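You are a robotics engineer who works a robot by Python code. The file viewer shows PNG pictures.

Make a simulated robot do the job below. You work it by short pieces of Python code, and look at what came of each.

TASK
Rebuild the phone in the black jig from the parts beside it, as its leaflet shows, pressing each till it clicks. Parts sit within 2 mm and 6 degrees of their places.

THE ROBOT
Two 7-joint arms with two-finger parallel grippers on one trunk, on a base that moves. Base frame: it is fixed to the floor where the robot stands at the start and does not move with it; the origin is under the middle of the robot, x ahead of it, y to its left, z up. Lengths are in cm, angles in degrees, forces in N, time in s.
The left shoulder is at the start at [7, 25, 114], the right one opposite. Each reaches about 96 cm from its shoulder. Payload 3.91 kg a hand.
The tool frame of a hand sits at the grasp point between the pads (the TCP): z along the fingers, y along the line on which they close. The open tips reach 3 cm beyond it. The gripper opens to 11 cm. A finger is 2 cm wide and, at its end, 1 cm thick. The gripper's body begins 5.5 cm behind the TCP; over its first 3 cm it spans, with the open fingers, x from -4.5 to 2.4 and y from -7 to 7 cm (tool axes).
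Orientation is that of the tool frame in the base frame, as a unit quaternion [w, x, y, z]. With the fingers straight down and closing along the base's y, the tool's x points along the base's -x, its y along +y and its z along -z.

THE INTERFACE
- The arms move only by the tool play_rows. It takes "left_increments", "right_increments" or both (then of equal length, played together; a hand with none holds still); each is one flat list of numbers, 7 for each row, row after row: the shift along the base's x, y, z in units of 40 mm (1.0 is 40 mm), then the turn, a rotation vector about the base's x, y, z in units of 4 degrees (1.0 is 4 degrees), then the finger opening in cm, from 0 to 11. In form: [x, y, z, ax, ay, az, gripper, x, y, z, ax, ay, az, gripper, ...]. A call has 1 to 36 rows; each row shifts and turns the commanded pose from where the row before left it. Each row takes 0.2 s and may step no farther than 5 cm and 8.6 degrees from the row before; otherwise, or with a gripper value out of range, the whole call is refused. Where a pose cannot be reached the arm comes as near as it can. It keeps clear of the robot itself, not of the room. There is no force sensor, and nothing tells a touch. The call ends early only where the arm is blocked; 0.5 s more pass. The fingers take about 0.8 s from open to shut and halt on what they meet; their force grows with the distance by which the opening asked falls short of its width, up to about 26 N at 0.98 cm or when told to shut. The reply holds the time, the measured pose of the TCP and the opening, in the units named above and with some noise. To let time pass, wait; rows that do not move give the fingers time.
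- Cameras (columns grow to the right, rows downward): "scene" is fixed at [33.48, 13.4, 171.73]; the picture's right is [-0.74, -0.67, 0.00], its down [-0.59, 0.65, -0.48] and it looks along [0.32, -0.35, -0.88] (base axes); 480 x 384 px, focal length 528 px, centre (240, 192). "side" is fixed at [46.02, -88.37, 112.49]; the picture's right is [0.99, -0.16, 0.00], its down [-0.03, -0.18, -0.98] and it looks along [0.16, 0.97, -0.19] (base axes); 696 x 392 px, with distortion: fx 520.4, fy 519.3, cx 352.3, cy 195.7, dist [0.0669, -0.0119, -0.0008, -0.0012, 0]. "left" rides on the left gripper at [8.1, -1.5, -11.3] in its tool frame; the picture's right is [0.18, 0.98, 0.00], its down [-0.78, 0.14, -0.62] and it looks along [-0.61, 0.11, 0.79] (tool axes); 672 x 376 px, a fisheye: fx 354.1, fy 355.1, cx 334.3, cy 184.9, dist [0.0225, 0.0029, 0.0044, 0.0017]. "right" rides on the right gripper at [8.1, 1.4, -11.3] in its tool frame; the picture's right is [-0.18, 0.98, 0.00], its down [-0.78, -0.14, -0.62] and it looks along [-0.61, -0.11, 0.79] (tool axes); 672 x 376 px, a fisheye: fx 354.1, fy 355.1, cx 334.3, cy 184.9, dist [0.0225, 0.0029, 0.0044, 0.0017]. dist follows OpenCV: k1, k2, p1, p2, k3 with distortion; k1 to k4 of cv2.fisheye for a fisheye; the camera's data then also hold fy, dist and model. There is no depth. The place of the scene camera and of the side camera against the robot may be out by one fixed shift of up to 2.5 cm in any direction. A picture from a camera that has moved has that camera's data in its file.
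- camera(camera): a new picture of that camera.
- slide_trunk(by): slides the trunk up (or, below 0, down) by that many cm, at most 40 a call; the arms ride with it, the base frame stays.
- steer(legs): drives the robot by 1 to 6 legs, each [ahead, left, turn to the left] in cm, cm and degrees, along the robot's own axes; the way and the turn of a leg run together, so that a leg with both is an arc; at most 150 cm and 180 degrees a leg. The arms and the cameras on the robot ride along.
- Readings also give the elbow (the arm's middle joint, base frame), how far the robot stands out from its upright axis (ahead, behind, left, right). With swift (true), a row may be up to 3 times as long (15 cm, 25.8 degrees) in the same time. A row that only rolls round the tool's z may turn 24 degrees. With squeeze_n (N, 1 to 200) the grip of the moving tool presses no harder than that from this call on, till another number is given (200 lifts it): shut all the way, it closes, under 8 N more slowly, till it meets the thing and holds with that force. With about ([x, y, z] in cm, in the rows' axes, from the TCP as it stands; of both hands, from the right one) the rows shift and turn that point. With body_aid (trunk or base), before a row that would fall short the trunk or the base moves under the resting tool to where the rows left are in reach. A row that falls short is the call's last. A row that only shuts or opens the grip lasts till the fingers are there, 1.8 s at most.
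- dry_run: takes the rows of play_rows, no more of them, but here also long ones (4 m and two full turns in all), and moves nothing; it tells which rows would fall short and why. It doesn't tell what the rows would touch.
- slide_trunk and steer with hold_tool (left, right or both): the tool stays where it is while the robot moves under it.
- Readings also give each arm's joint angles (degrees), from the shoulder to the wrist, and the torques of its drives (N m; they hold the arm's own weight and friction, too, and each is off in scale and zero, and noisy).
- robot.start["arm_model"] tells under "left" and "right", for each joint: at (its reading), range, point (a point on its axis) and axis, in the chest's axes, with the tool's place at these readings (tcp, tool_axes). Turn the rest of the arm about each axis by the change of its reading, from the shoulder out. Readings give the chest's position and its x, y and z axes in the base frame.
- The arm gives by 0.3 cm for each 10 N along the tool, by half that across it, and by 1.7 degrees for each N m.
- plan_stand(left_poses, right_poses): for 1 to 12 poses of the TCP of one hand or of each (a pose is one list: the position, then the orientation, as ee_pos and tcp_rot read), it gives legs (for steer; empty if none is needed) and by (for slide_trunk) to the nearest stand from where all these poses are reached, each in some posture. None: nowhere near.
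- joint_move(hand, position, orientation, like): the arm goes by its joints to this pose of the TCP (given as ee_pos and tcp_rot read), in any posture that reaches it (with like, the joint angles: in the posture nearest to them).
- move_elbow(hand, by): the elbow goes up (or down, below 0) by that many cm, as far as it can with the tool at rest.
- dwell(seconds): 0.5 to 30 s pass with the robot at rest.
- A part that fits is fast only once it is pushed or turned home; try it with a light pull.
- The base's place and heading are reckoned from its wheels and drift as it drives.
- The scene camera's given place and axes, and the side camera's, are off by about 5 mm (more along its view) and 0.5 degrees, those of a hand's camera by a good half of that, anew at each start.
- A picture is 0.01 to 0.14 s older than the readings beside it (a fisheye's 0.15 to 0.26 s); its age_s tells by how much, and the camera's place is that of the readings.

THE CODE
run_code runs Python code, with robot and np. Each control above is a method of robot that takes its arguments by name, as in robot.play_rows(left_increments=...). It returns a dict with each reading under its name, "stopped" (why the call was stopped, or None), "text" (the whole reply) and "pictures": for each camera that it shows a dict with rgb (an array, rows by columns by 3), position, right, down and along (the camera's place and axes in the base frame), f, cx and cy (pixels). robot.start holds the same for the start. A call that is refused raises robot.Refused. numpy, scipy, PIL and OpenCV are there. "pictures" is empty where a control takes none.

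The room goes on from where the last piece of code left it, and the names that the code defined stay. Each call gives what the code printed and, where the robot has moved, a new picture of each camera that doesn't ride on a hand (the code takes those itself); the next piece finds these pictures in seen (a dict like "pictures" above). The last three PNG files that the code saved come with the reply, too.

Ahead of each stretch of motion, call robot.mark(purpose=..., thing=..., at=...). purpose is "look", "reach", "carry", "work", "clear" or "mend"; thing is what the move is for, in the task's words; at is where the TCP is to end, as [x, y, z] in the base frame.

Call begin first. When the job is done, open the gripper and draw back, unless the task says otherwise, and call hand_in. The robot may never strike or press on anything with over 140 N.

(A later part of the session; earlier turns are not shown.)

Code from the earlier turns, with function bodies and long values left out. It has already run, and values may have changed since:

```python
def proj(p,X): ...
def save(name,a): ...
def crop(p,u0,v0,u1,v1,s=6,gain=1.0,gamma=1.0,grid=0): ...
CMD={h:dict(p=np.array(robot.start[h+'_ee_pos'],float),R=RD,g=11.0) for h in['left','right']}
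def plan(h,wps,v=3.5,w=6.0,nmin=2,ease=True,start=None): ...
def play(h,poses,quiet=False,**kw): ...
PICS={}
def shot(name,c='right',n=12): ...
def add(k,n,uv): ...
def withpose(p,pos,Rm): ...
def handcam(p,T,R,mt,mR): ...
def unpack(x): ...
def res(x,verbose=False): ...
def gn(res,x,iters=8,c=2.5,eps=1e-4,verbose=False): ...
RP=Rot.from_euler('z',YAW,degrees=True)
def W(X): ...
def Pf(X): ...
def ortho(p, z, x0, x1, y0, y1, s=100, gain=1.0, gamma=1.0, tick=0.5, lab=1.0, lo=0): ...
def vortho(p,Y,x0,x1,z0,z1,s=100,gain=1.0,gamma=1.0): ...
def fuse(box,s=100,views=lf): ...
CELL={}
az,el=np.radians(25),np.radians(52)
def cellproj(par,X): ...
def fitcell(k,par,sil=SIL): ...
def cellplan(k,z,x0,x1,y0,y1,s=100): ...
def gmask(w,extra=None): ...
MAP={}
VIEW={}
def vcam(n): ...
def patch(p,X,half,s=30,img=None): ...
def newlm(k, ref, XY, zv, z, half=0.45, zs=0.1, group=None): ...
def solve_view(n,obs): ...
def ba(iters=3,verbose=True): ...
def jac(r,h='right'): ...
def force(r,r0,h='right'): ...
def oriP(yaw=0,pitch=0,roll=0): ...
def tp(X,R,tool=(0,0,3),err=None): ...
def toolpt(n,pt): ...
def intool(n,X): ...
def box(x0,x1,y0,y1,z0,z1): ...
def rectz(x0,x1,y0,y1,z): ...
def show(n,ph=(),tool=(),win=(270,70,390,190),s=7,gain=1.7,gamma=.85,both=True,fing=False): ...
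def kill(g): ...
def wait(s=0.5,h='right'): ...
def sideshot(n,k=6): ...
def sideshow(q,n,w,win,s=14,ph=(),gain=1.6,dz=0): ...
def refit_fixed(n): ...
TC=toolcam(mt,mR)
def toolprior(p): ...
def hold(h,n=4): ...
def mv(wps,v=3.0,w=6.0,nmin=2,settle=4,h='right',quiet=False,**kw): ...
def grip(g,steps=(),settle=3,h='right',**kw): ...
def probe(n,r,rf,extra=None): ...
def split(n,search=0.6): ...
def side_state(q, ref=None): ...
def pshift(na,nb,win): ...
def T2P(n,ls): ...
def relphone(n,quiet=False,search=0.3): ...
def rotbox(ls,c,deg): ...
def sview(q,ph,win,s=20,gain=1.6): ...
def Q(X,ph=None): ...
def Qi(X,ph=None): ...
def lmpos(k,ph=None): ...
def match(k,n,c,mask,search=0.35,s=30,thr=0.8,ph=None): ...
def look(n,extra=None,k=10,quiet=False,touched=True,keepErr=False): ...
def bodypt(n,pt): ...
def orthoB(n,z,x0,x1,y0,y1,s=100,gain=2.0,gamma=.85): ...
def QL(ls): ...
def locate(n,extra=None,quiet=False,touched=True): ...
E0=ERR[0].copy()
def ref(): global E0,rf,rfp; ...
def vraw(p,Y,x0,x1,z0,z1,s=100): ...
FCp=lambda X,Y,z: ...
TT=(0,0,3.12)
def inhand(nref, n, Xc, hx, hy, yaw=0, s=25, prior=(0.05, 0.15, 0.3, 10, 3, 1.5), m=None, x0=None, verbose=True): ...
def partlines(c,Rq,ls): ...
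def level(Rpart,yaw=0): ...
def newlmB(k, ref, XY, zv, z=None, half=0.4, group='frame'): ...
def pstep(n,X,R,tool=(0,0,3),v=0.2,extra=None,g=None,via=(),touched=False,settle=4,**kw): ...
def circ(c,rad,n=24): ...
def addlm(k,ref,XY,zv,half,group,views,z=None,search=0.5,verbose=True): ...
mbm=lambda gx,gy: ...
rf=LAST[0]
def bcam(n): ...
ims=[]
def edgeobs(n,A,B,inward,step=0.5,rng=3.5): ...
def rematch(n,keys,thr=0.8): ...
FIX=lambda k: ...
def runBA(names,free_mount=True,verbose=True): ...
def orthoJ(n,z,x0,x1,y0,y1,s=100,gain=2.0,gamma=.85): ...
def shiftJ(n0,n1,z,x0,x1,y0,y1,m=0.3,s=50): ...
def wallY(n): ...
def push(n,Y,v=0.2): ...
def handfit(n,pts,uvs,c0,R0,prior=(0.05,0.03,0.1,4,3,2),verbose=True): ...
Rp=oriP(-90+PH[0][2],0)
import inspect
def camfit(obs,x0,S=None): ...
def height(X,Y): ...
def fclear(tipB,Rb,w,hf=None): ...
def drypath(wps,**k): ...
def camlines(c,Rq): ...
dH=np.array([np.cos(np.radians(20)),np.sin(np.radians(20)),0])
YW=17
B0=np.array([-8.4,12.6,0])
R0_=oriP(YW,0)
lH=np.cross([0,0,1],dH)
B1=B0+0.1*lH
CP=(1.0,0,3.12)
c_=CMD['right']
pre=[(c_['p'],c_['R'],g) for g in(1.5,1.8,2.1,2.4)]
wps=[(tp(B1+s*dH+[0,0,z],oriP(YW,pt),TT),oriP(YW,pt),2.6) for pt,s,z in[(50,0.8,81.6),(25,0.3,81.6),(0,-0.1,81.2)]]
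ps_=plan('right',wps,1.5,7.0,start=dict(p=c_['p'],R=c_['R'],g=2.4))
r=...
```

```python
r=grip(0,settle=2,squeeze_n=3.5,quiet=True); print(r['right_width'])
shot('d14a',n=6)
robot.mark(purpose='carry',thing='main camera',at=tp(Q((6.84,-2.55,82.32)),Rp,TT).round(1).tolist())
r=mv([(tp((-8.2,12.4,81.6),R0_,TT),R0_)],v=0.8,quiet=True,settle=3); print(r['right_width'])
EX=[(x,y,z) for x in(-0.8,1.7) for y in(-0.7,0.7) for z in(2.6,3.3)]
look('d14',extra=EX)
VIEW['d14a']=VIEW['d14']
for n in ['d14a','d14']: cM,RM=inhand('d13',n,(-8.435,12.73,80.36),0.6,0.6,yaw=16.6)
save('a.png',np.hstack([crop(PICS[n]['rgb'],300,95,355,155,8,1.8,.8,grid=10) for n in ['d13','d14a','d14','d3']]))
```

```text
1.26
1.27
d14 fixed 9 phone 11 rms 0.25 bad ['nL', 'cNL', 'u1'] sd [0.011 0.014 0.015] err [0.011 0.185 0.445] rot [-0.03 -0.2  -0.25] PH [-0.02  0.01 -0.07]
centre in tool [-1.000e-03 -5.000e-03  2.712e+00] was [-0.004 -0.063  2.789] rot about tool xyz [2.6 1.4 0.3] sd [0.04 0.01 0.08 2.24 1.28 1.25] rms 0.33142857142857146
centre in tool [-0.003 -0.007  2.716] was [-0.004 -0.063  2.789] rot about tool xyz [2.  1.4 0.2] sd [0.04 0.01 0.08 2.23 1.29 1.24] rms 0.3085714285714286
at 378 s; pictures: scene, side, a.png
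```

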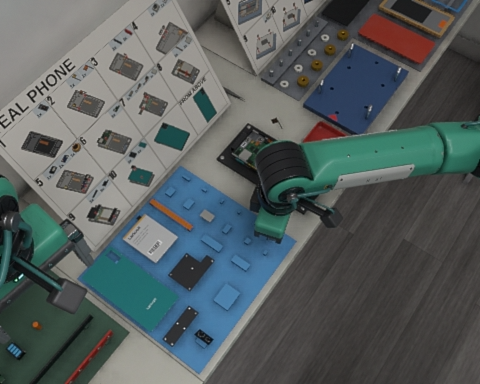

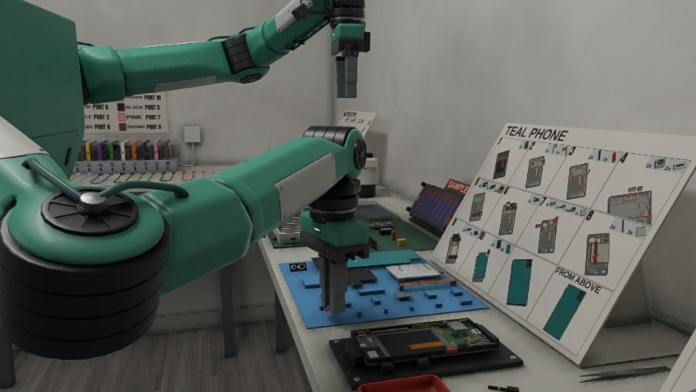

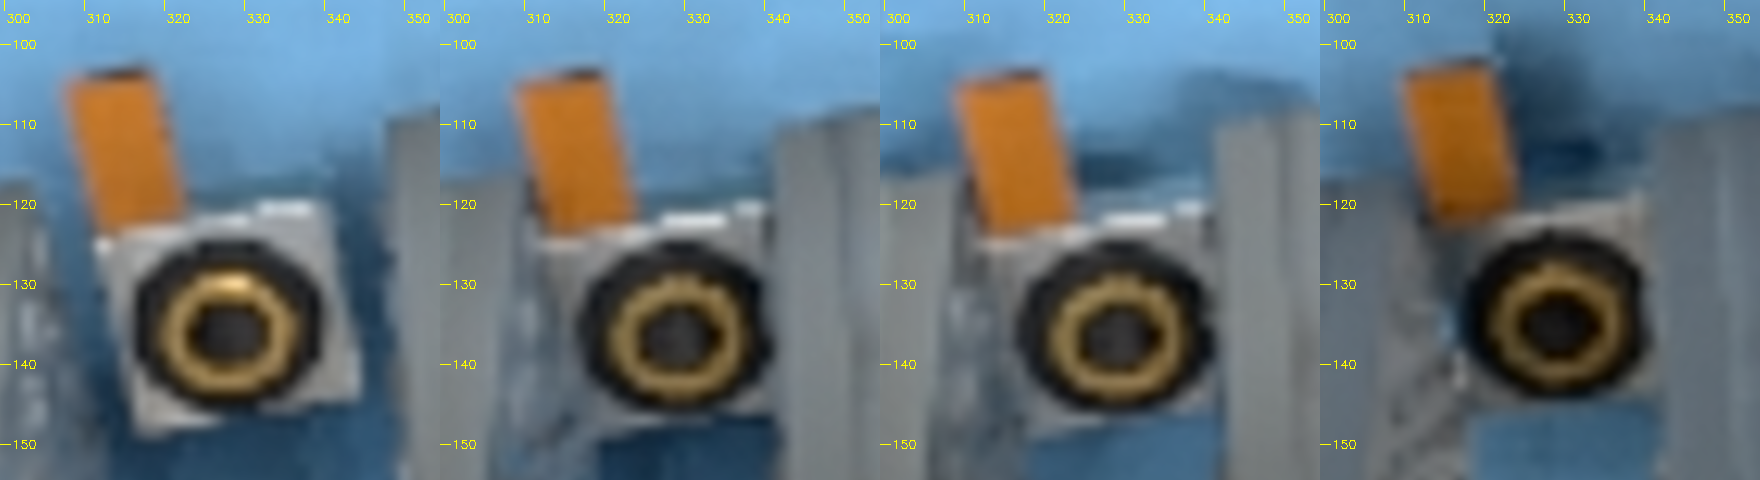

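```python
cM=np.array([0.0,-0.005,2.73]); Rp=oriP(-90.1,0)
r=mv([(tp((-5.5,8.5,83.6),oriP(-8),TT),oriP(-8)),(tp(Q((5.0,-1.2,83.7)),oriP(-80),TT),oriP(-80)),(tp(Q((6.84,-2.55,83.0)),Rp,TT),Rp,None,1.0)],v=2.0,w=7,quiet=True,settle=4)
look('d15',extra=EX); print(bodypt('d15',cM),bodypt('d15',TT), r['right_width'])
if r['right_width']>1: c2_,RM2=inhand('d13','d15',(-8.435,12.73,80.36),0.6,0.6,yaw=16.6)
save('a.png',show('d15',ph=QL(rectz(6.19,7.49,-3.2,-1.9,82.05)+rectz(6.27,6.75,-1.6,-1.0,81.82)),tool=rectz(-0.65,0.65,-0.65,0.65,2.73),fing=True))
```

```text
d15 fixed 2 phone 19 rms 0.48 bad ['sp2'] sd [0.033 0.027 0.028] err [-0.045  0.217  0.403] rot [-0.02 -0.35 -0.15] PH [-0.05  0.02 -0.38]
[ 6.84146762 -2.49072884 83.34864696] [ 6.84885332 -2.49108004 82.958685  ] 1.27
centre in tool [-1.000e-03 -4.000e-03  2.718e+00] was [-0.004 -0.063  2.789] rot about tool xyz [1.4 1.1 0.1] sd [0.04 0.01 0.08 2.32 1.36 1.31] rms 0.41714285714285715
at 382 s; pictures: scene, side, a.png
```

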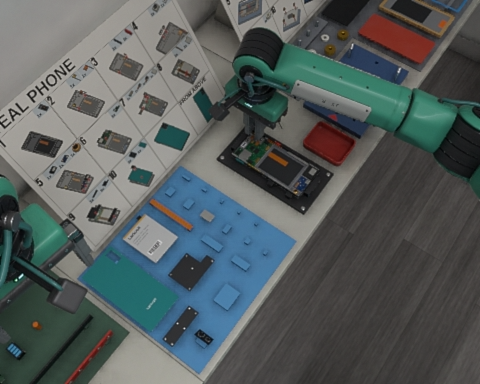

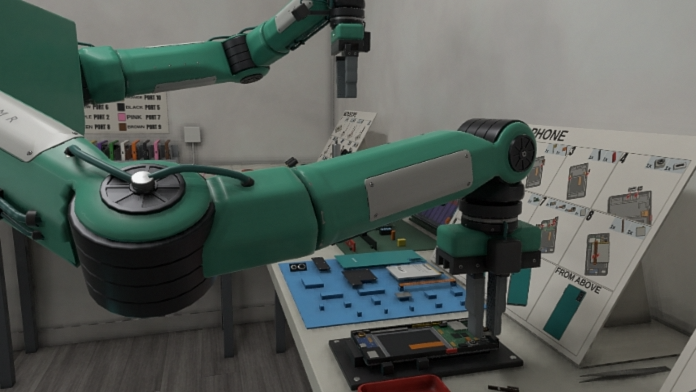

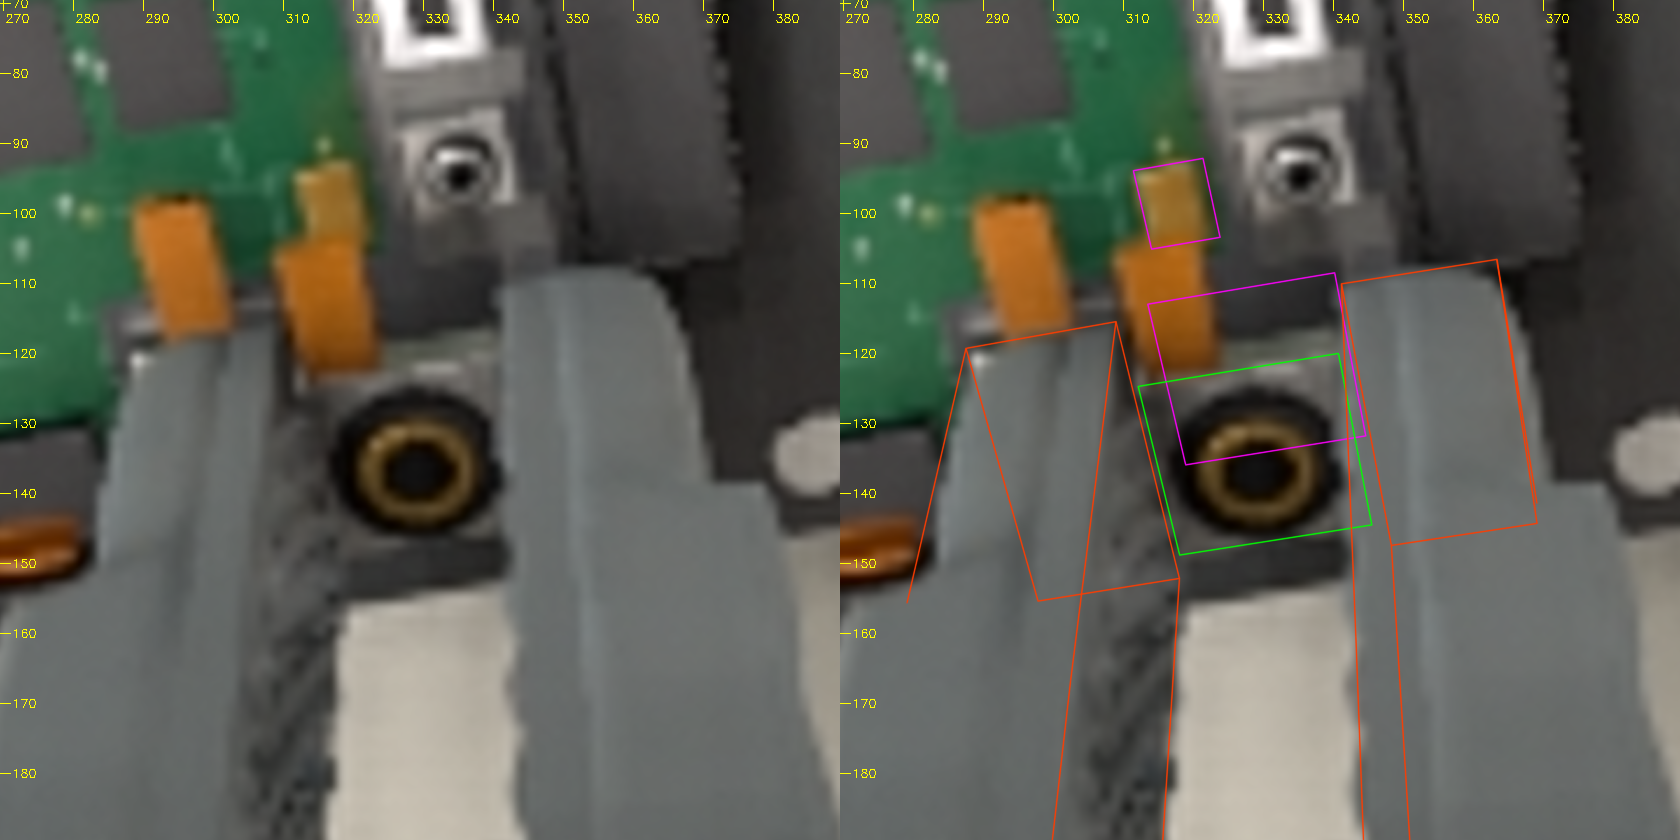

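```python
ref(); MAP['g4']['alive']=False
r=pstep('d16',(6.835,-2.55,82.27),Rp,TT,v=0.25,extra=EX,via=[((6.835,-2.55,82.55),0.4)])
print(bodypt('d16',cM))
save('a.png',show('d16',ph=QL(rectz(6.185,7.485,-3.2,-1.9,82.05)+rectz(6.27,6.70,-1.62,-1.0,81.84)),tool=rectz(-0.65,0.65,-0.65,0.65,2.73),fing=False))
```

```text
d16 cmd [ 6.84 -2.55 82.27] F [-0.6  0.4  0.2] pt on body [ 6.839 -2.544 82.3  ] w 1.27 PH [-0.05  0.01 -0.39] n 21 
[ 6.83171535 -2.54398501 82.68970263]
at 385 s; pictures: scene, side, a.png
```

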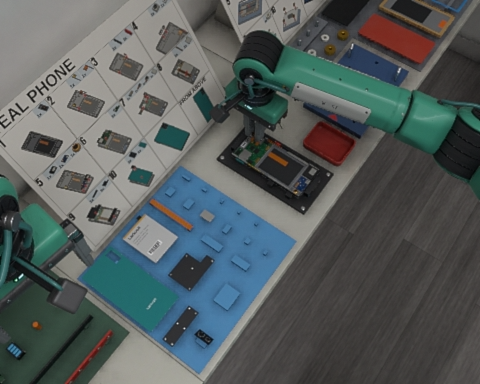

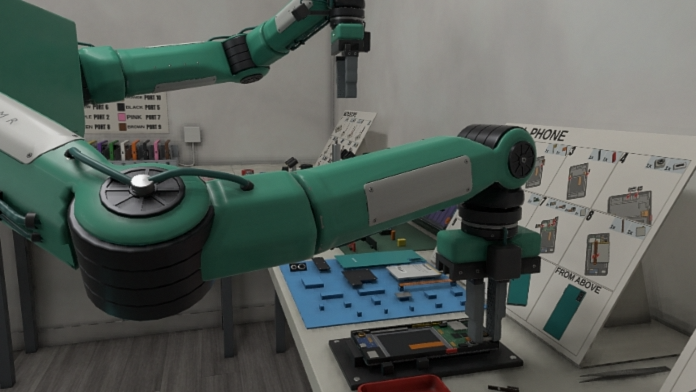

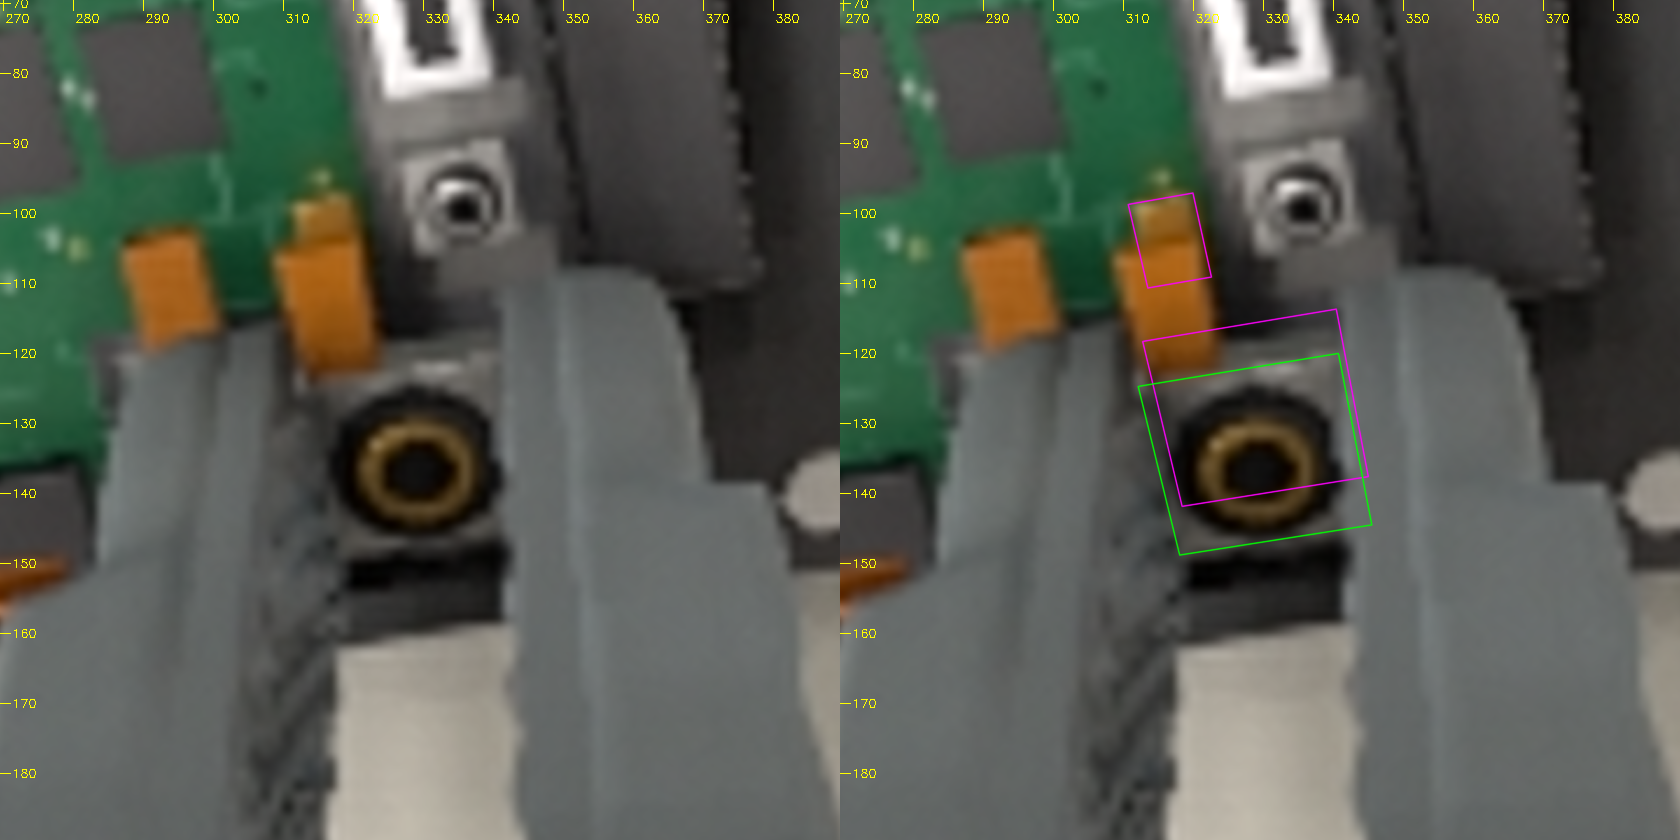

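```python
c_=CMD['right']
up=[(tp(Q((6.835,-2.55,z)),Rp,TT,err=E0),Rp,1.8) for z in(82.45,82.7,82.8,82.8,82.8,82.8,82.8)]
r=play('right',[(c_['p'],Rp,g) for g in(1.7,1.8,1.8,1.8)]+up,True)
look('d17',extra=[(x,y,z) for x in(-0.8,1.7) for y in(-0.7,0.7) for z in(3.3,4)],keepErr=True); print(bodypt('d17',TT))
save('a.png',orthoB('d17',82.2,4.4,8.4,-4.2,-0.2,250,2.4))
```

```text
d17 fixed 2 phone 19 rms 0.49 bad ['sp2'] sd [0.033 0.027 0.027] err [-0.01   0.2    0.383] rot [ 0.13  0.03 -0.14] PH [-0.06  0.02 -0.38]
[ 6.87636614 -2.56319853 82.77964681]
at 388 s; pictures: scene, side, a.png
```

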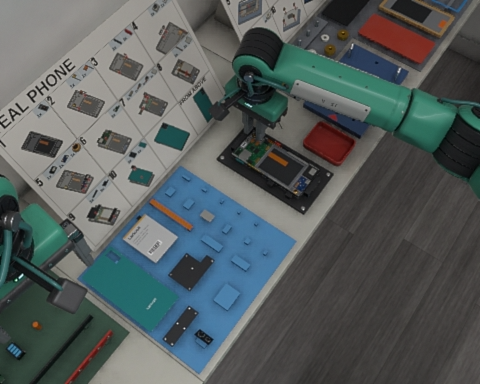

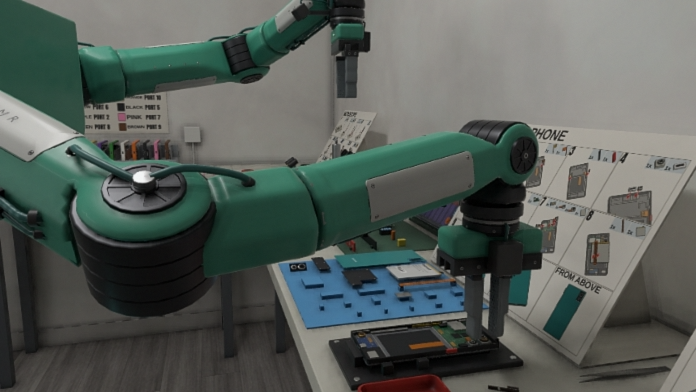

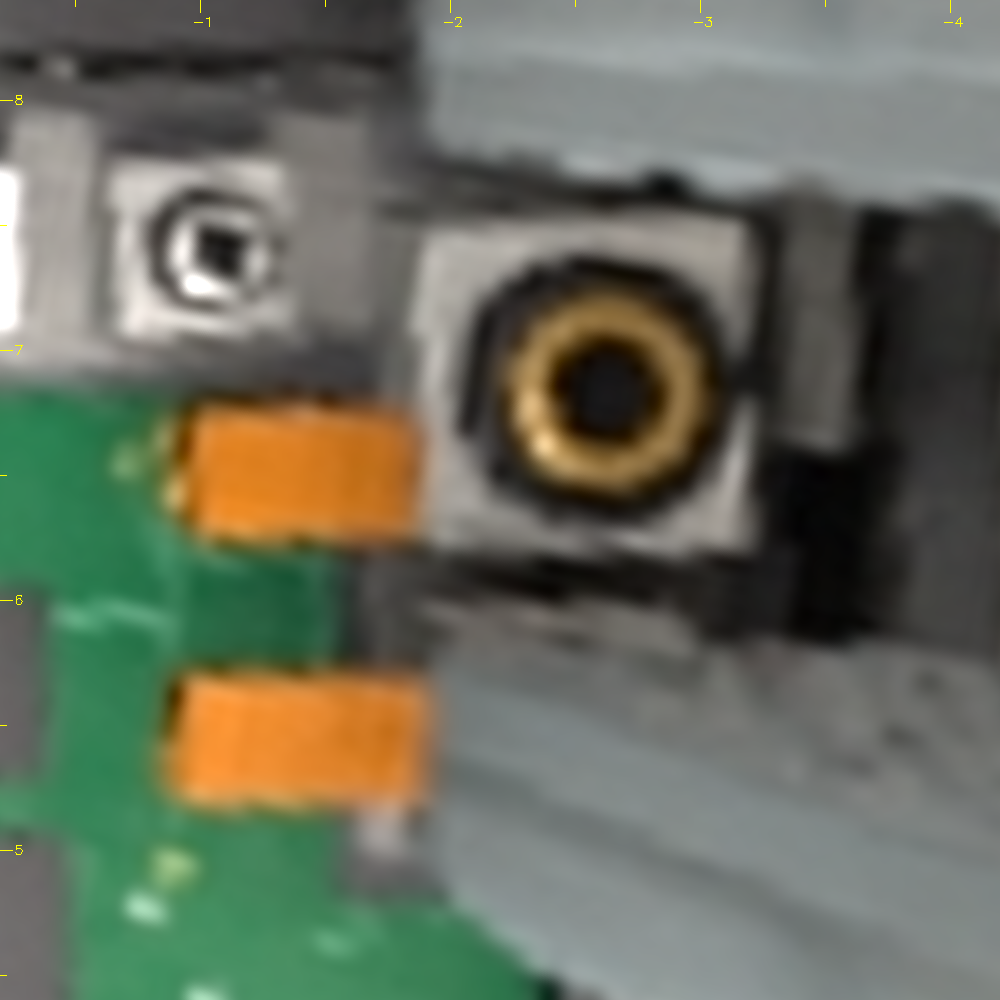

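```python
FP=np.array([-0.5,0.2,3.12])
robot.mark(purpose='work',thing='main camera',at=tp(Q((6.85,-2.55,82.18)),Rp,FP,err=E0).round(1).tolist())
p=tp(Q((6.85,-2.55,82.7)),Rp,FP,err=E0)
r=play('right',[((CMD['right']['p']+p)/2,Rp,0),(p,Rp,0),(p,Rp,0),(p,Rp,0)],True,squeeze_n=200)
rf=r
r=pstep('d18',(6.85,-2.55,81.6),Rp,FP,v=0.15)
```

```text
d18 cmd [ 6.85 -2.55 81.6 ] F [-2.8 -0.7  7.5] pt on body [ 6.863 -2.544 82.153] w 0.0 PH [-0.05  0.02 -0.37] n 20
at 391 s; pictures: scene, side
```

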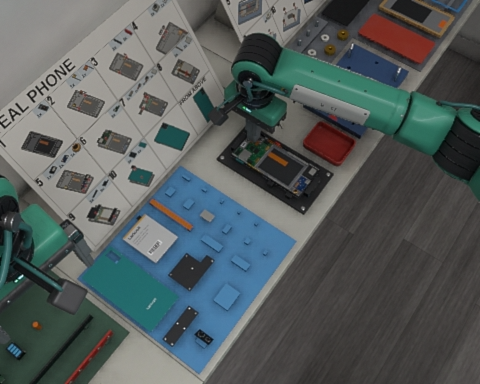

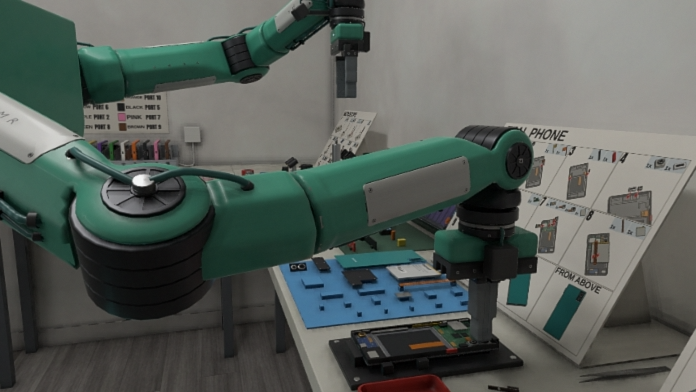

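```python
r=pstep('d19',(6.85,-2.55,81.45),Rp,FP,v=0.15,settle=2)
robot.mark(purpose='clear',thing='main camera',at=tp(Q((6.4,-1.2,84.2)),Rp,TT,err=E0).round(1).tolist())
r=mv([(tp(Q((6.85,-2.55,82.6)),Rp,FP,err=E0),Rp,0,0.6),(tp(Q((6.4,-1.2,84.2)),Rp,TT,err=E0),Rp,3.0,0.8)],quiet=True,settle=4)
look('d20')
save('a.png',np.hstack([orthoB(n,82.2,4.4,8.4,-3.8,-0.4,200,2.4) for n in ('d17','d20')]))
print(Pf(vcam('d17')['position']),Pf(vcam('d20')['position']))
```

```text
d19 cmd [ 6.85 -2.55 81.45] F [-0.9 -0.6 10.9] pt on body [ 6.865 -2.543 82.152] w 0.0 PH [-0.05  0.02 -0.35] n 20 
d20 fixed 3 phone 17 rms 0.51 bad [] sd [0.026 0.026 0.027] err [-0.014  0.266  0.469] rot [-0.1   0.11 -0.02] PH [-0.02  0.03 -0.29]
[ 8.49856175  5.29638583 97.20291988] [ 8.0761643   6.77253228 98.65449617]
at 395 s; pictures: scene, side, a.png
```

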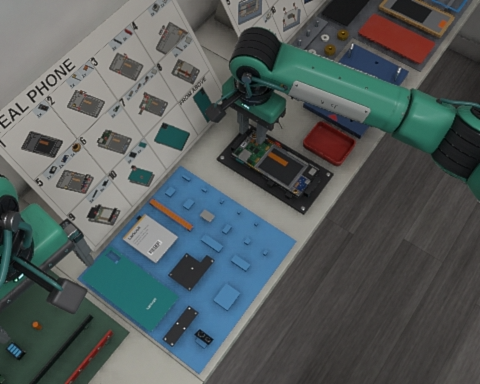

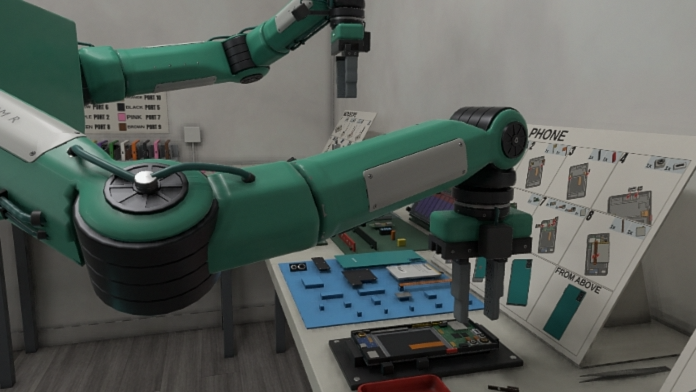

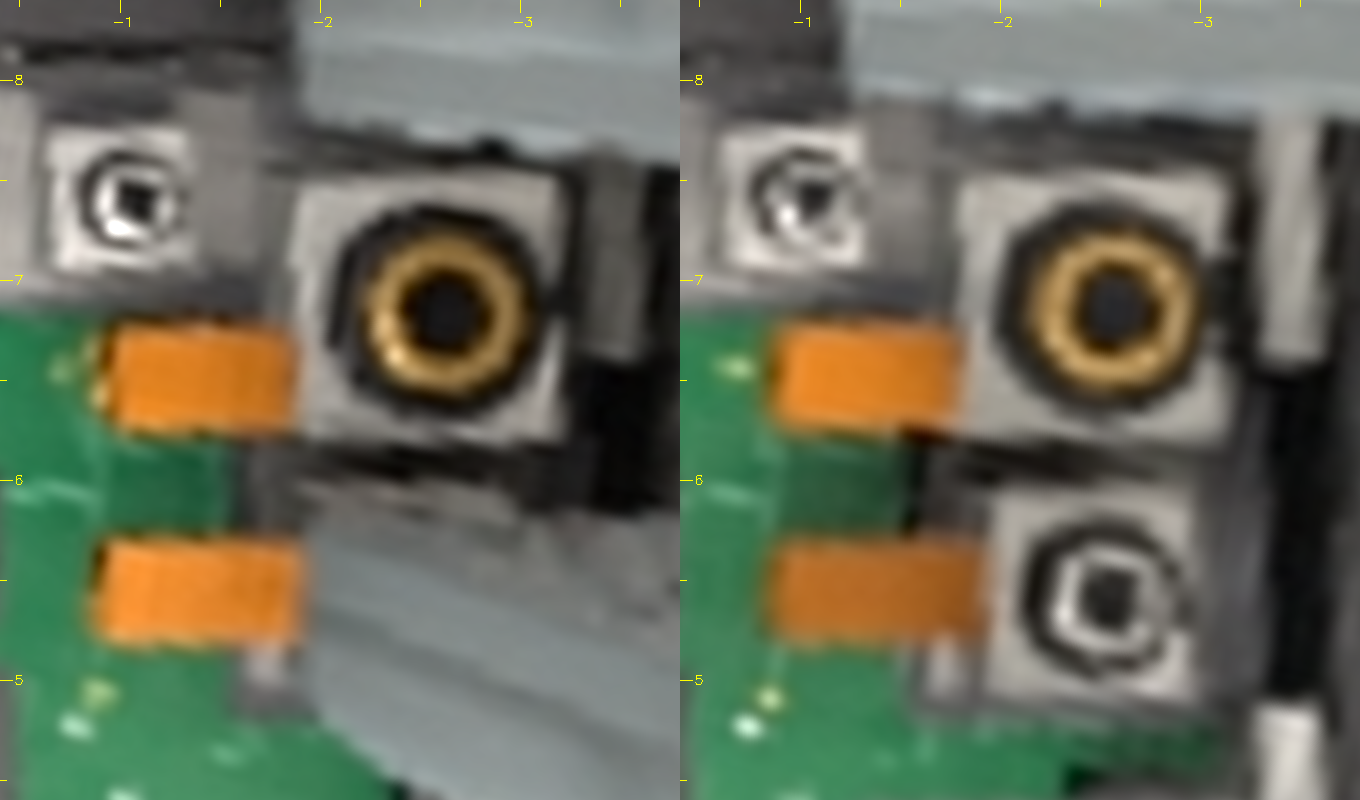

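```python
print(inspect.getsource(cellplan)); print(list(CELL))
ims=[cellplan(k,z,1.5,8.6,-4.2,4.2,75) for k,z in((6,81.85),(7,82.0),(8,82.0))]
save('a.png',np.hstack(ims))
save('b.png',np.hstack([crop(CELL[k][1],0,0,CELL[k][1].shape[1],CELL[k][1].shape[0],1) if CELL[k][1].shape[0]==CELL[7][1].shape[0] else None for k in (7,8)]))
print(CELL[7][1].shape)
```

```text
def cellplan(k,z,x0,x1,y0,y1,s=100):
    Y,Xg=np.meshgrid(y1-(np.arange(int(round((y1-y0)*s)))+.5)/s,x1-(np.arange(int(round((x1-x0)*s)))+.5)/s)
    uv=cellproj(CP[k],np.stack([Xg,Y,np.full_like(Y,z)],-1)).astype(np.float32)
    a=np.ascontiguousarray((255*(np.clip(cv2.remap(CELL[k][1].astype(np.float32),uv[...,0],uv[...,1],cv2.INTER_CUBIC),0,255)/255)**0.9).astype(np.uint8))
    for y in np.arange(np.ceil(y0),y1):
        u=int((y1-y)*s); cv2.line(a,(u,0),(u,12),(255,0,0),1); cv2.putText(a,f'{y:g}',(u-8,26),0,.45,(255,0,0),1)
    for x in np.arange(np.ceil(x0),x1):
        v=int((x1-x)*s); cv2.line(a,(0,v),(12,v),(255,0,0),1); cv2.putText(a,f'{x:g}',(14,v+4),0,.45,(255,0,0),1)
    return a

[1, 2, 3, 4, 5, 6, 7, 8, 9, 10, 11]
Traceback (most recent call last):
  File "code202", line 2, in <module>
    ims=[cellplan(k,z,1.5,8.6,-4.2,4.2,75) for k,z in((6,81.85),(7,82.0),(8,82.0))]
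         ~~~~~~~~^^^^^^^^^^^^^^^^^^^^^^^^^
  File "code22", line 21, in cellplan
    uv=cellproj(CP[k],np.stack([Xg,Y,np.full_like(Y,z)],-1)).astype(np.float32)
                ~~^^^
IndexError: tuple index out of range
at 395 s; pictures: none, as the robot has not moved
```

```python
import os,linecache; print([f for f in os.listdir('.') if not f.startswith('pic_')])
print(CELL[7][1].shape, CELL[7][0] if np.size(CELL[7][0])<10 else type(CELL[7][0]))
src={k:''.join(v[2]) for k,v in linecache.cache.items() if k.startswith('code')}
print(len(src),[k for k,s_ in src.items() if 'CP[' in s_ or 'CP=' in s_])
```

```text
['now.json', '.link', 'left0.png', '.new', 'a.png', '.mark', 'c.png', 'side0.png', '.shown', 'right0.png', 'side0x.png', 'scene0.png', 'right0x.png', 'printed.txt', 'left0x.png', 'pics', 'scene0x.png', 'b.png']
(1062, 1250, 3) (21.0, 31.0, 9.5, 18.0)
204 ['code22', 'code194', 'code203']
at 395 s; pictures: none, as the robot has not moved
```

```python
print(az,el)
CP={}
for k,(u,v) in {2:(232,243),3:(238,245),5:(222,257),6:(229,260),7:(255,265),8:(243,266),9:(220,282),11:(232,238)}.items():
    CP[k]=fitcell(k,(54.1 if k not in(7,9,11) else {7:50.5,9:51.5,11:68}[k],u*2.5,v*2.5)); print(k,CP[k].round(1))
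save('a.png',np.hstack([cellplan(6,81.85,1,9,-4.5,4.5,100),cellplan(7,82.0,1,9,-4.5,4.5,100)]))
save('b.png',np.hstack([CELL[7][1],CELL[8][1]])[::2,::2])
save('c.png',np.hstack([cellplan(8,82.1,-9,9,-4.5,4.5,70),cellplan(9,82.15,-9,9,-4.5,4.5,70)]))
```

```text
0.4363323129985824 0.9075712110370514
2 [ 53.9 576.9 616.5]
3 [ 54.8 592.3 616.6]
5 [ 55.1 549.  643.1]
6 [ 54.6 570.  653.8]
7 [ 51.3 636.3 683.7]
8 [ 53.5 604.7 675.6]
9 [ 52.  542.3 709. ]
11 [ 67.2 591.6 605.5]
at 395 s; pictures: a.png, b.png, c.png
```

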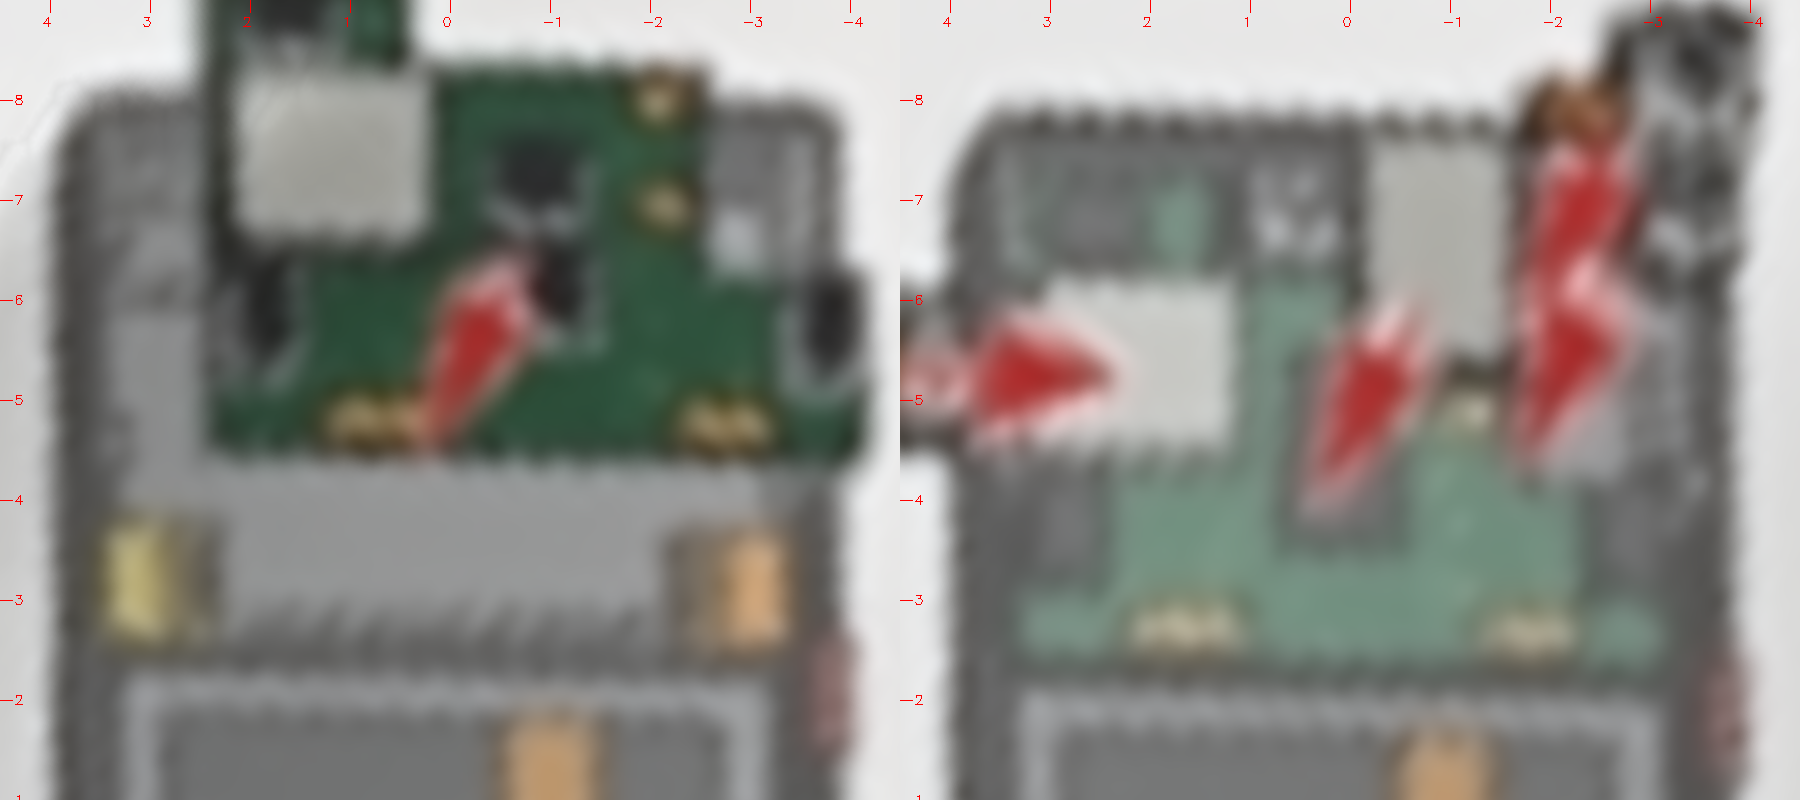

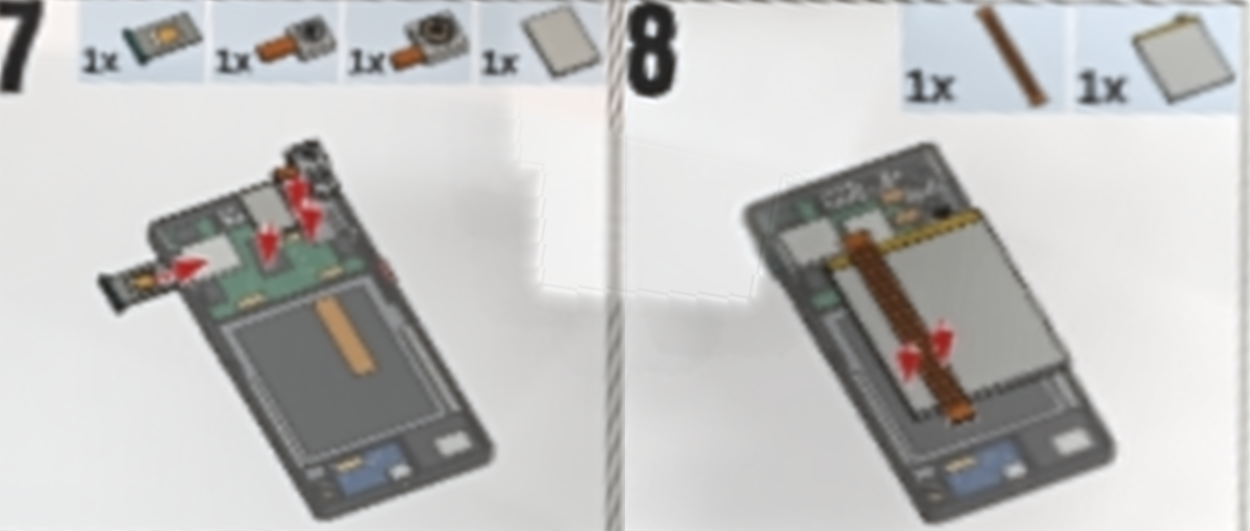

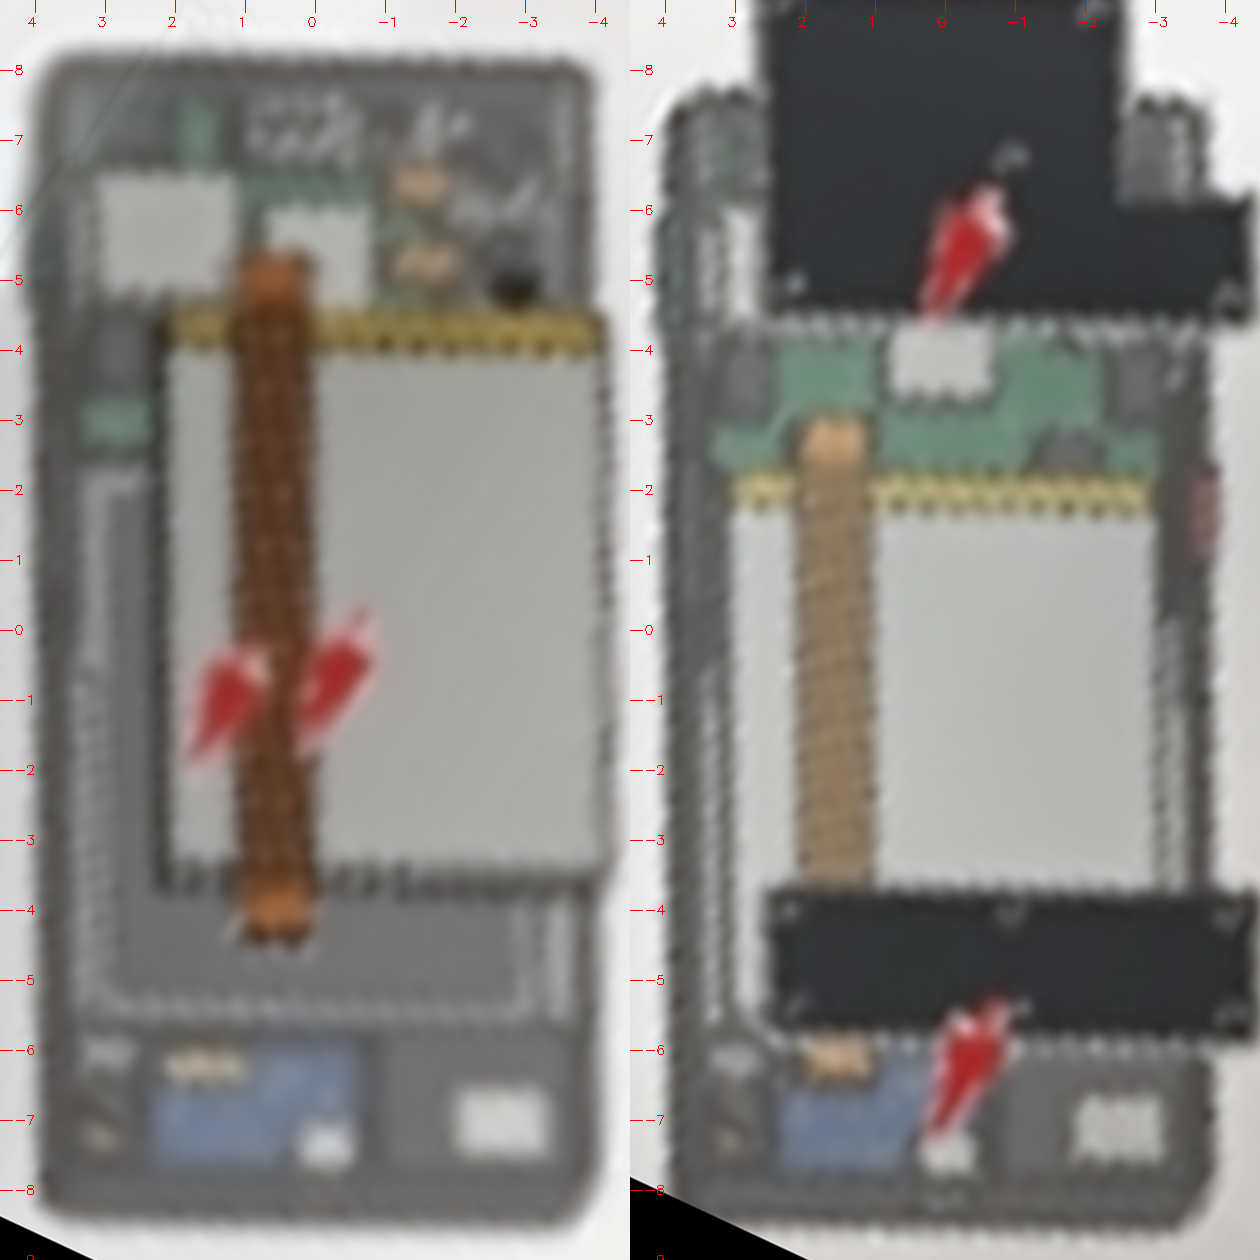

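```python
MAP['g1']['alive']=True
R1=oriP(-90,0)
robot.mark(purpose='reach',thing='shield',at=tp((3.95,16.76,80.75),R1,TT).round(1).tolist())
r=mv([(tp((4.3,13.5,84.2),R1,TT),R1,3.4,4.0),(tp((3.95,16.76,81.9),R1,TT),R1,3.4,1.8)],quiet=True,settle=4)
look('h1'); print(toolpt('h1',TT))
save('a.png',ortho(vcam('h1'),81.02,1,7,14.3,19.3,170,1.6,.85))
```

```text
h1 fixed 6 phone 0 rms 0.32 bad [] sd [0.012 0.012 0.023] err [-0.039  0.242  0.484] rot [-0.13  0.14 -0.21] PH [-0.02  0.03 -0.29]
[ 3.91708513 16.73054767 81.91510506]
at 398 s; pictures: scene, side, a.png
```

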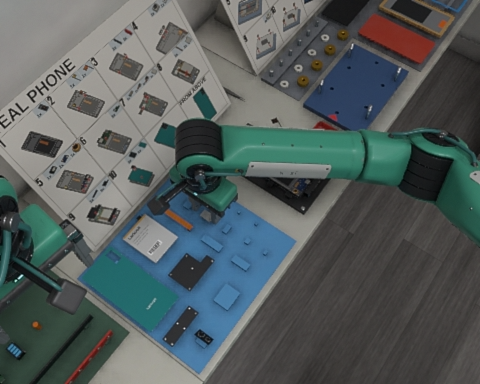

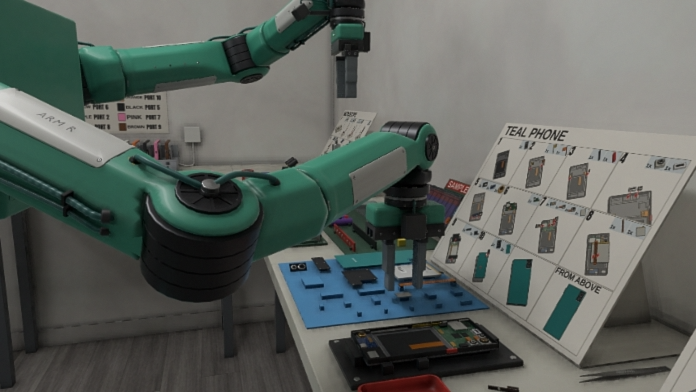

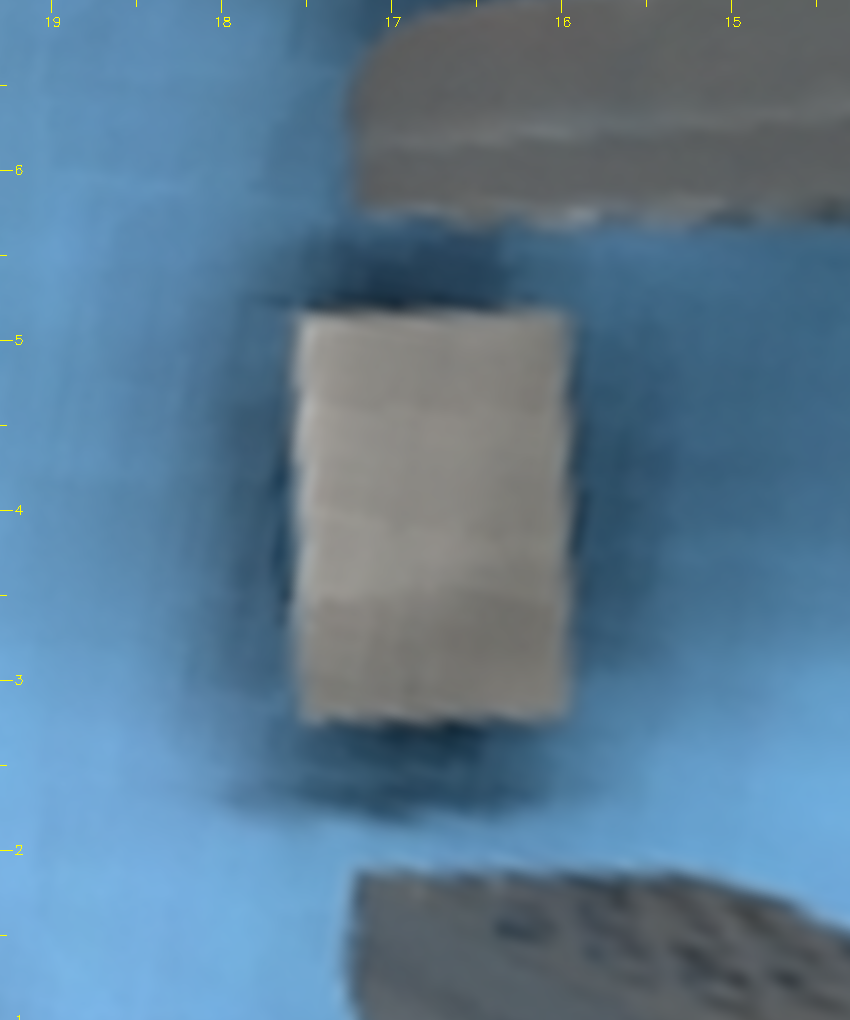

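```python
r=mv([(tp((3.965,16.75,80.66),R1,TT),R1,2.95)],v=0.6,quiet=True,settle=4)
look('h2'); print(toolpt('h2',TT))
r=grip(0,settle=2,squeeze_n=4,quiet=True); print(r['right_width'])
kill('shield')
shot('h3',n=8); VIEW['h3']=dict(VIEW['h2']); VIEW['h3']['w']=r['right_width']+0.05
cS,RS=inhand('h2','h3',(3.965,16.75,81.01),1.0,1.0)
save('a.png',np.hstack([crop(PICS[n]['rgb'],285,100,370,165,10,1.8,.8,grid=10) for n in ['h2','h3']]))
```

```text
h2 fixed 4 phone 0 rms 0.33 bad [] sd [0.012 0.013 0.028] err [0.005 0.232 0.484] rot [-0.01  0.24 -0.18] PH [-0.02  0.03 -0.29]
[ 3.99569865 16.74056144 80.6605921 ]
2.36
centre in tool [-0.047  0.168  2.797] was [ 0.009 -0.032  2.771] rot about tool xyz [-1.  -0.3  0.5] sd [0.04 0.01 0.08 1.62 0.73 0.83] rms 0.26285714285714284
at 401 s; pictures: scene, side, a.png
```

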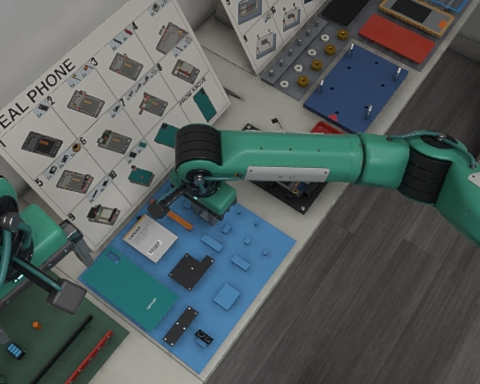

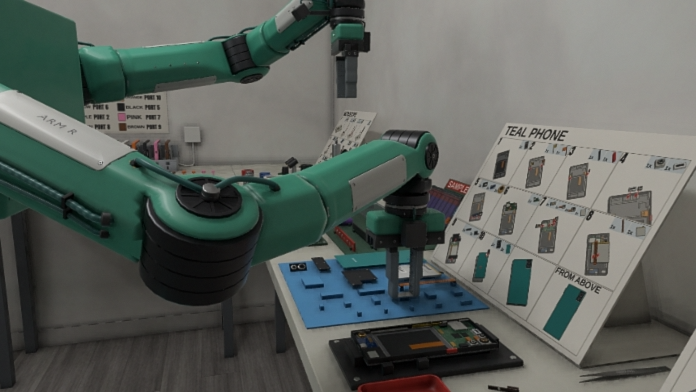

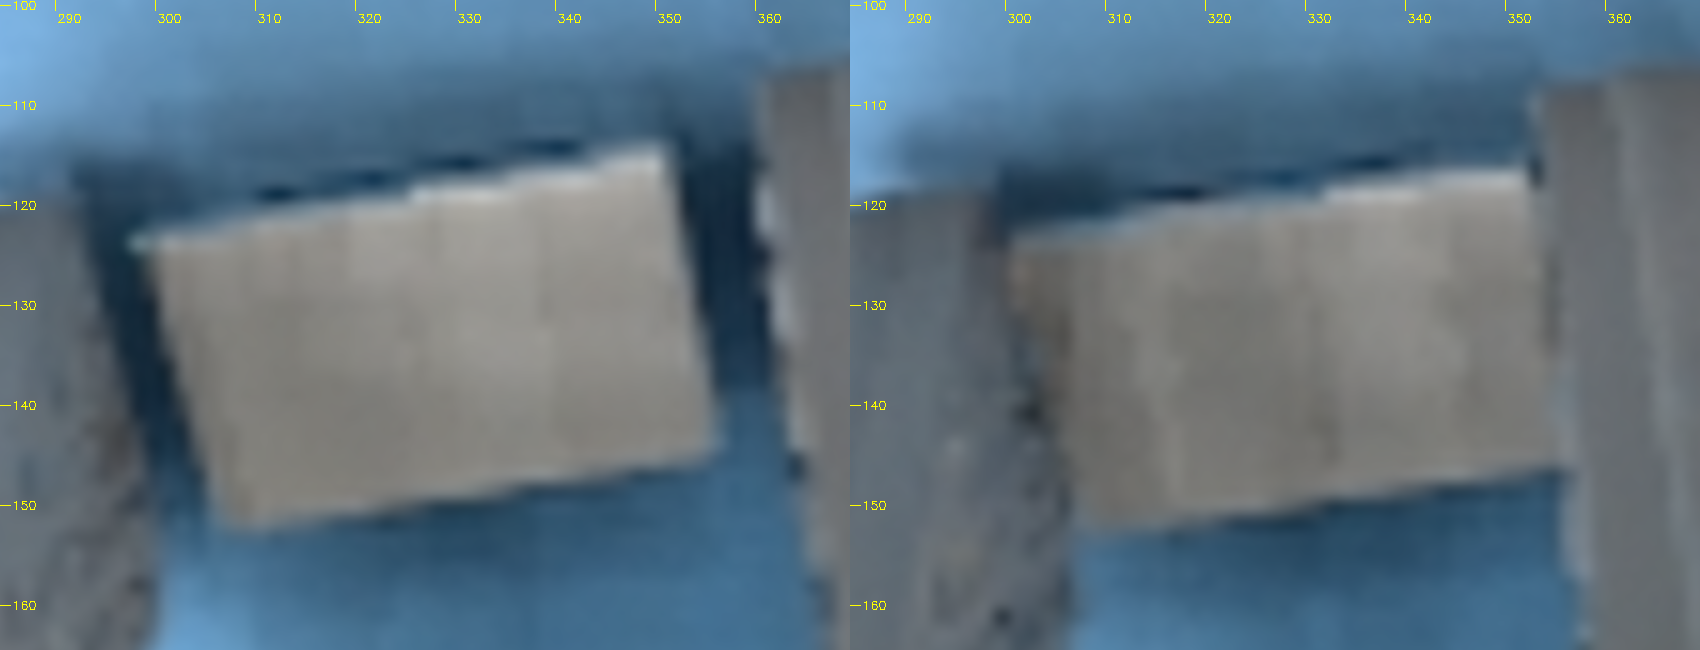

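```python
c0=intool('h2',(3.965,16.75,81.01)); R0p=VIEW['h2']['R'].inv()*RP
pts=np.array([(-1.205,0.8,0),(1.205,0.8,0),(1.205,-0.8,0),(-1.205,-0.8,0)])
print(proj(TC,c0+R0p.apply(pts)).round(1))
d_=np.array([(1.5,0.1),(1.4,1.3),(1.4,1.2),(1.3,0.2)])
cS,RS=handfit('h3',pts,proj(TC,c0+R0p.apply(pts))+d_,c0+[0,0.03,0],R0p,prior=(0.015,0.03,0.1,4,2,0.3))
Rs=level(RS); print((Rs*oriP(-90).inv()).as_rotvec(degrees=True).round(1),(RP.inv()*Rs).apply([0,0,1]).round(3))
```

```text
[[298.6 123.4]
 [351.7 114.6]
 [357.  144.9]
 [306.6 152.8]]
centre [0.003 0.027 2.701] rot [-2.3  0.2  0. ] res [-0.2  0.   0.  -0.1 -0.   0.  -0.1 -0.1]
[-0.4  2.5 -0.5] [-0.044 -0.002 -0.999]
at 401 s; pictures: none, as the robot has not moved
```

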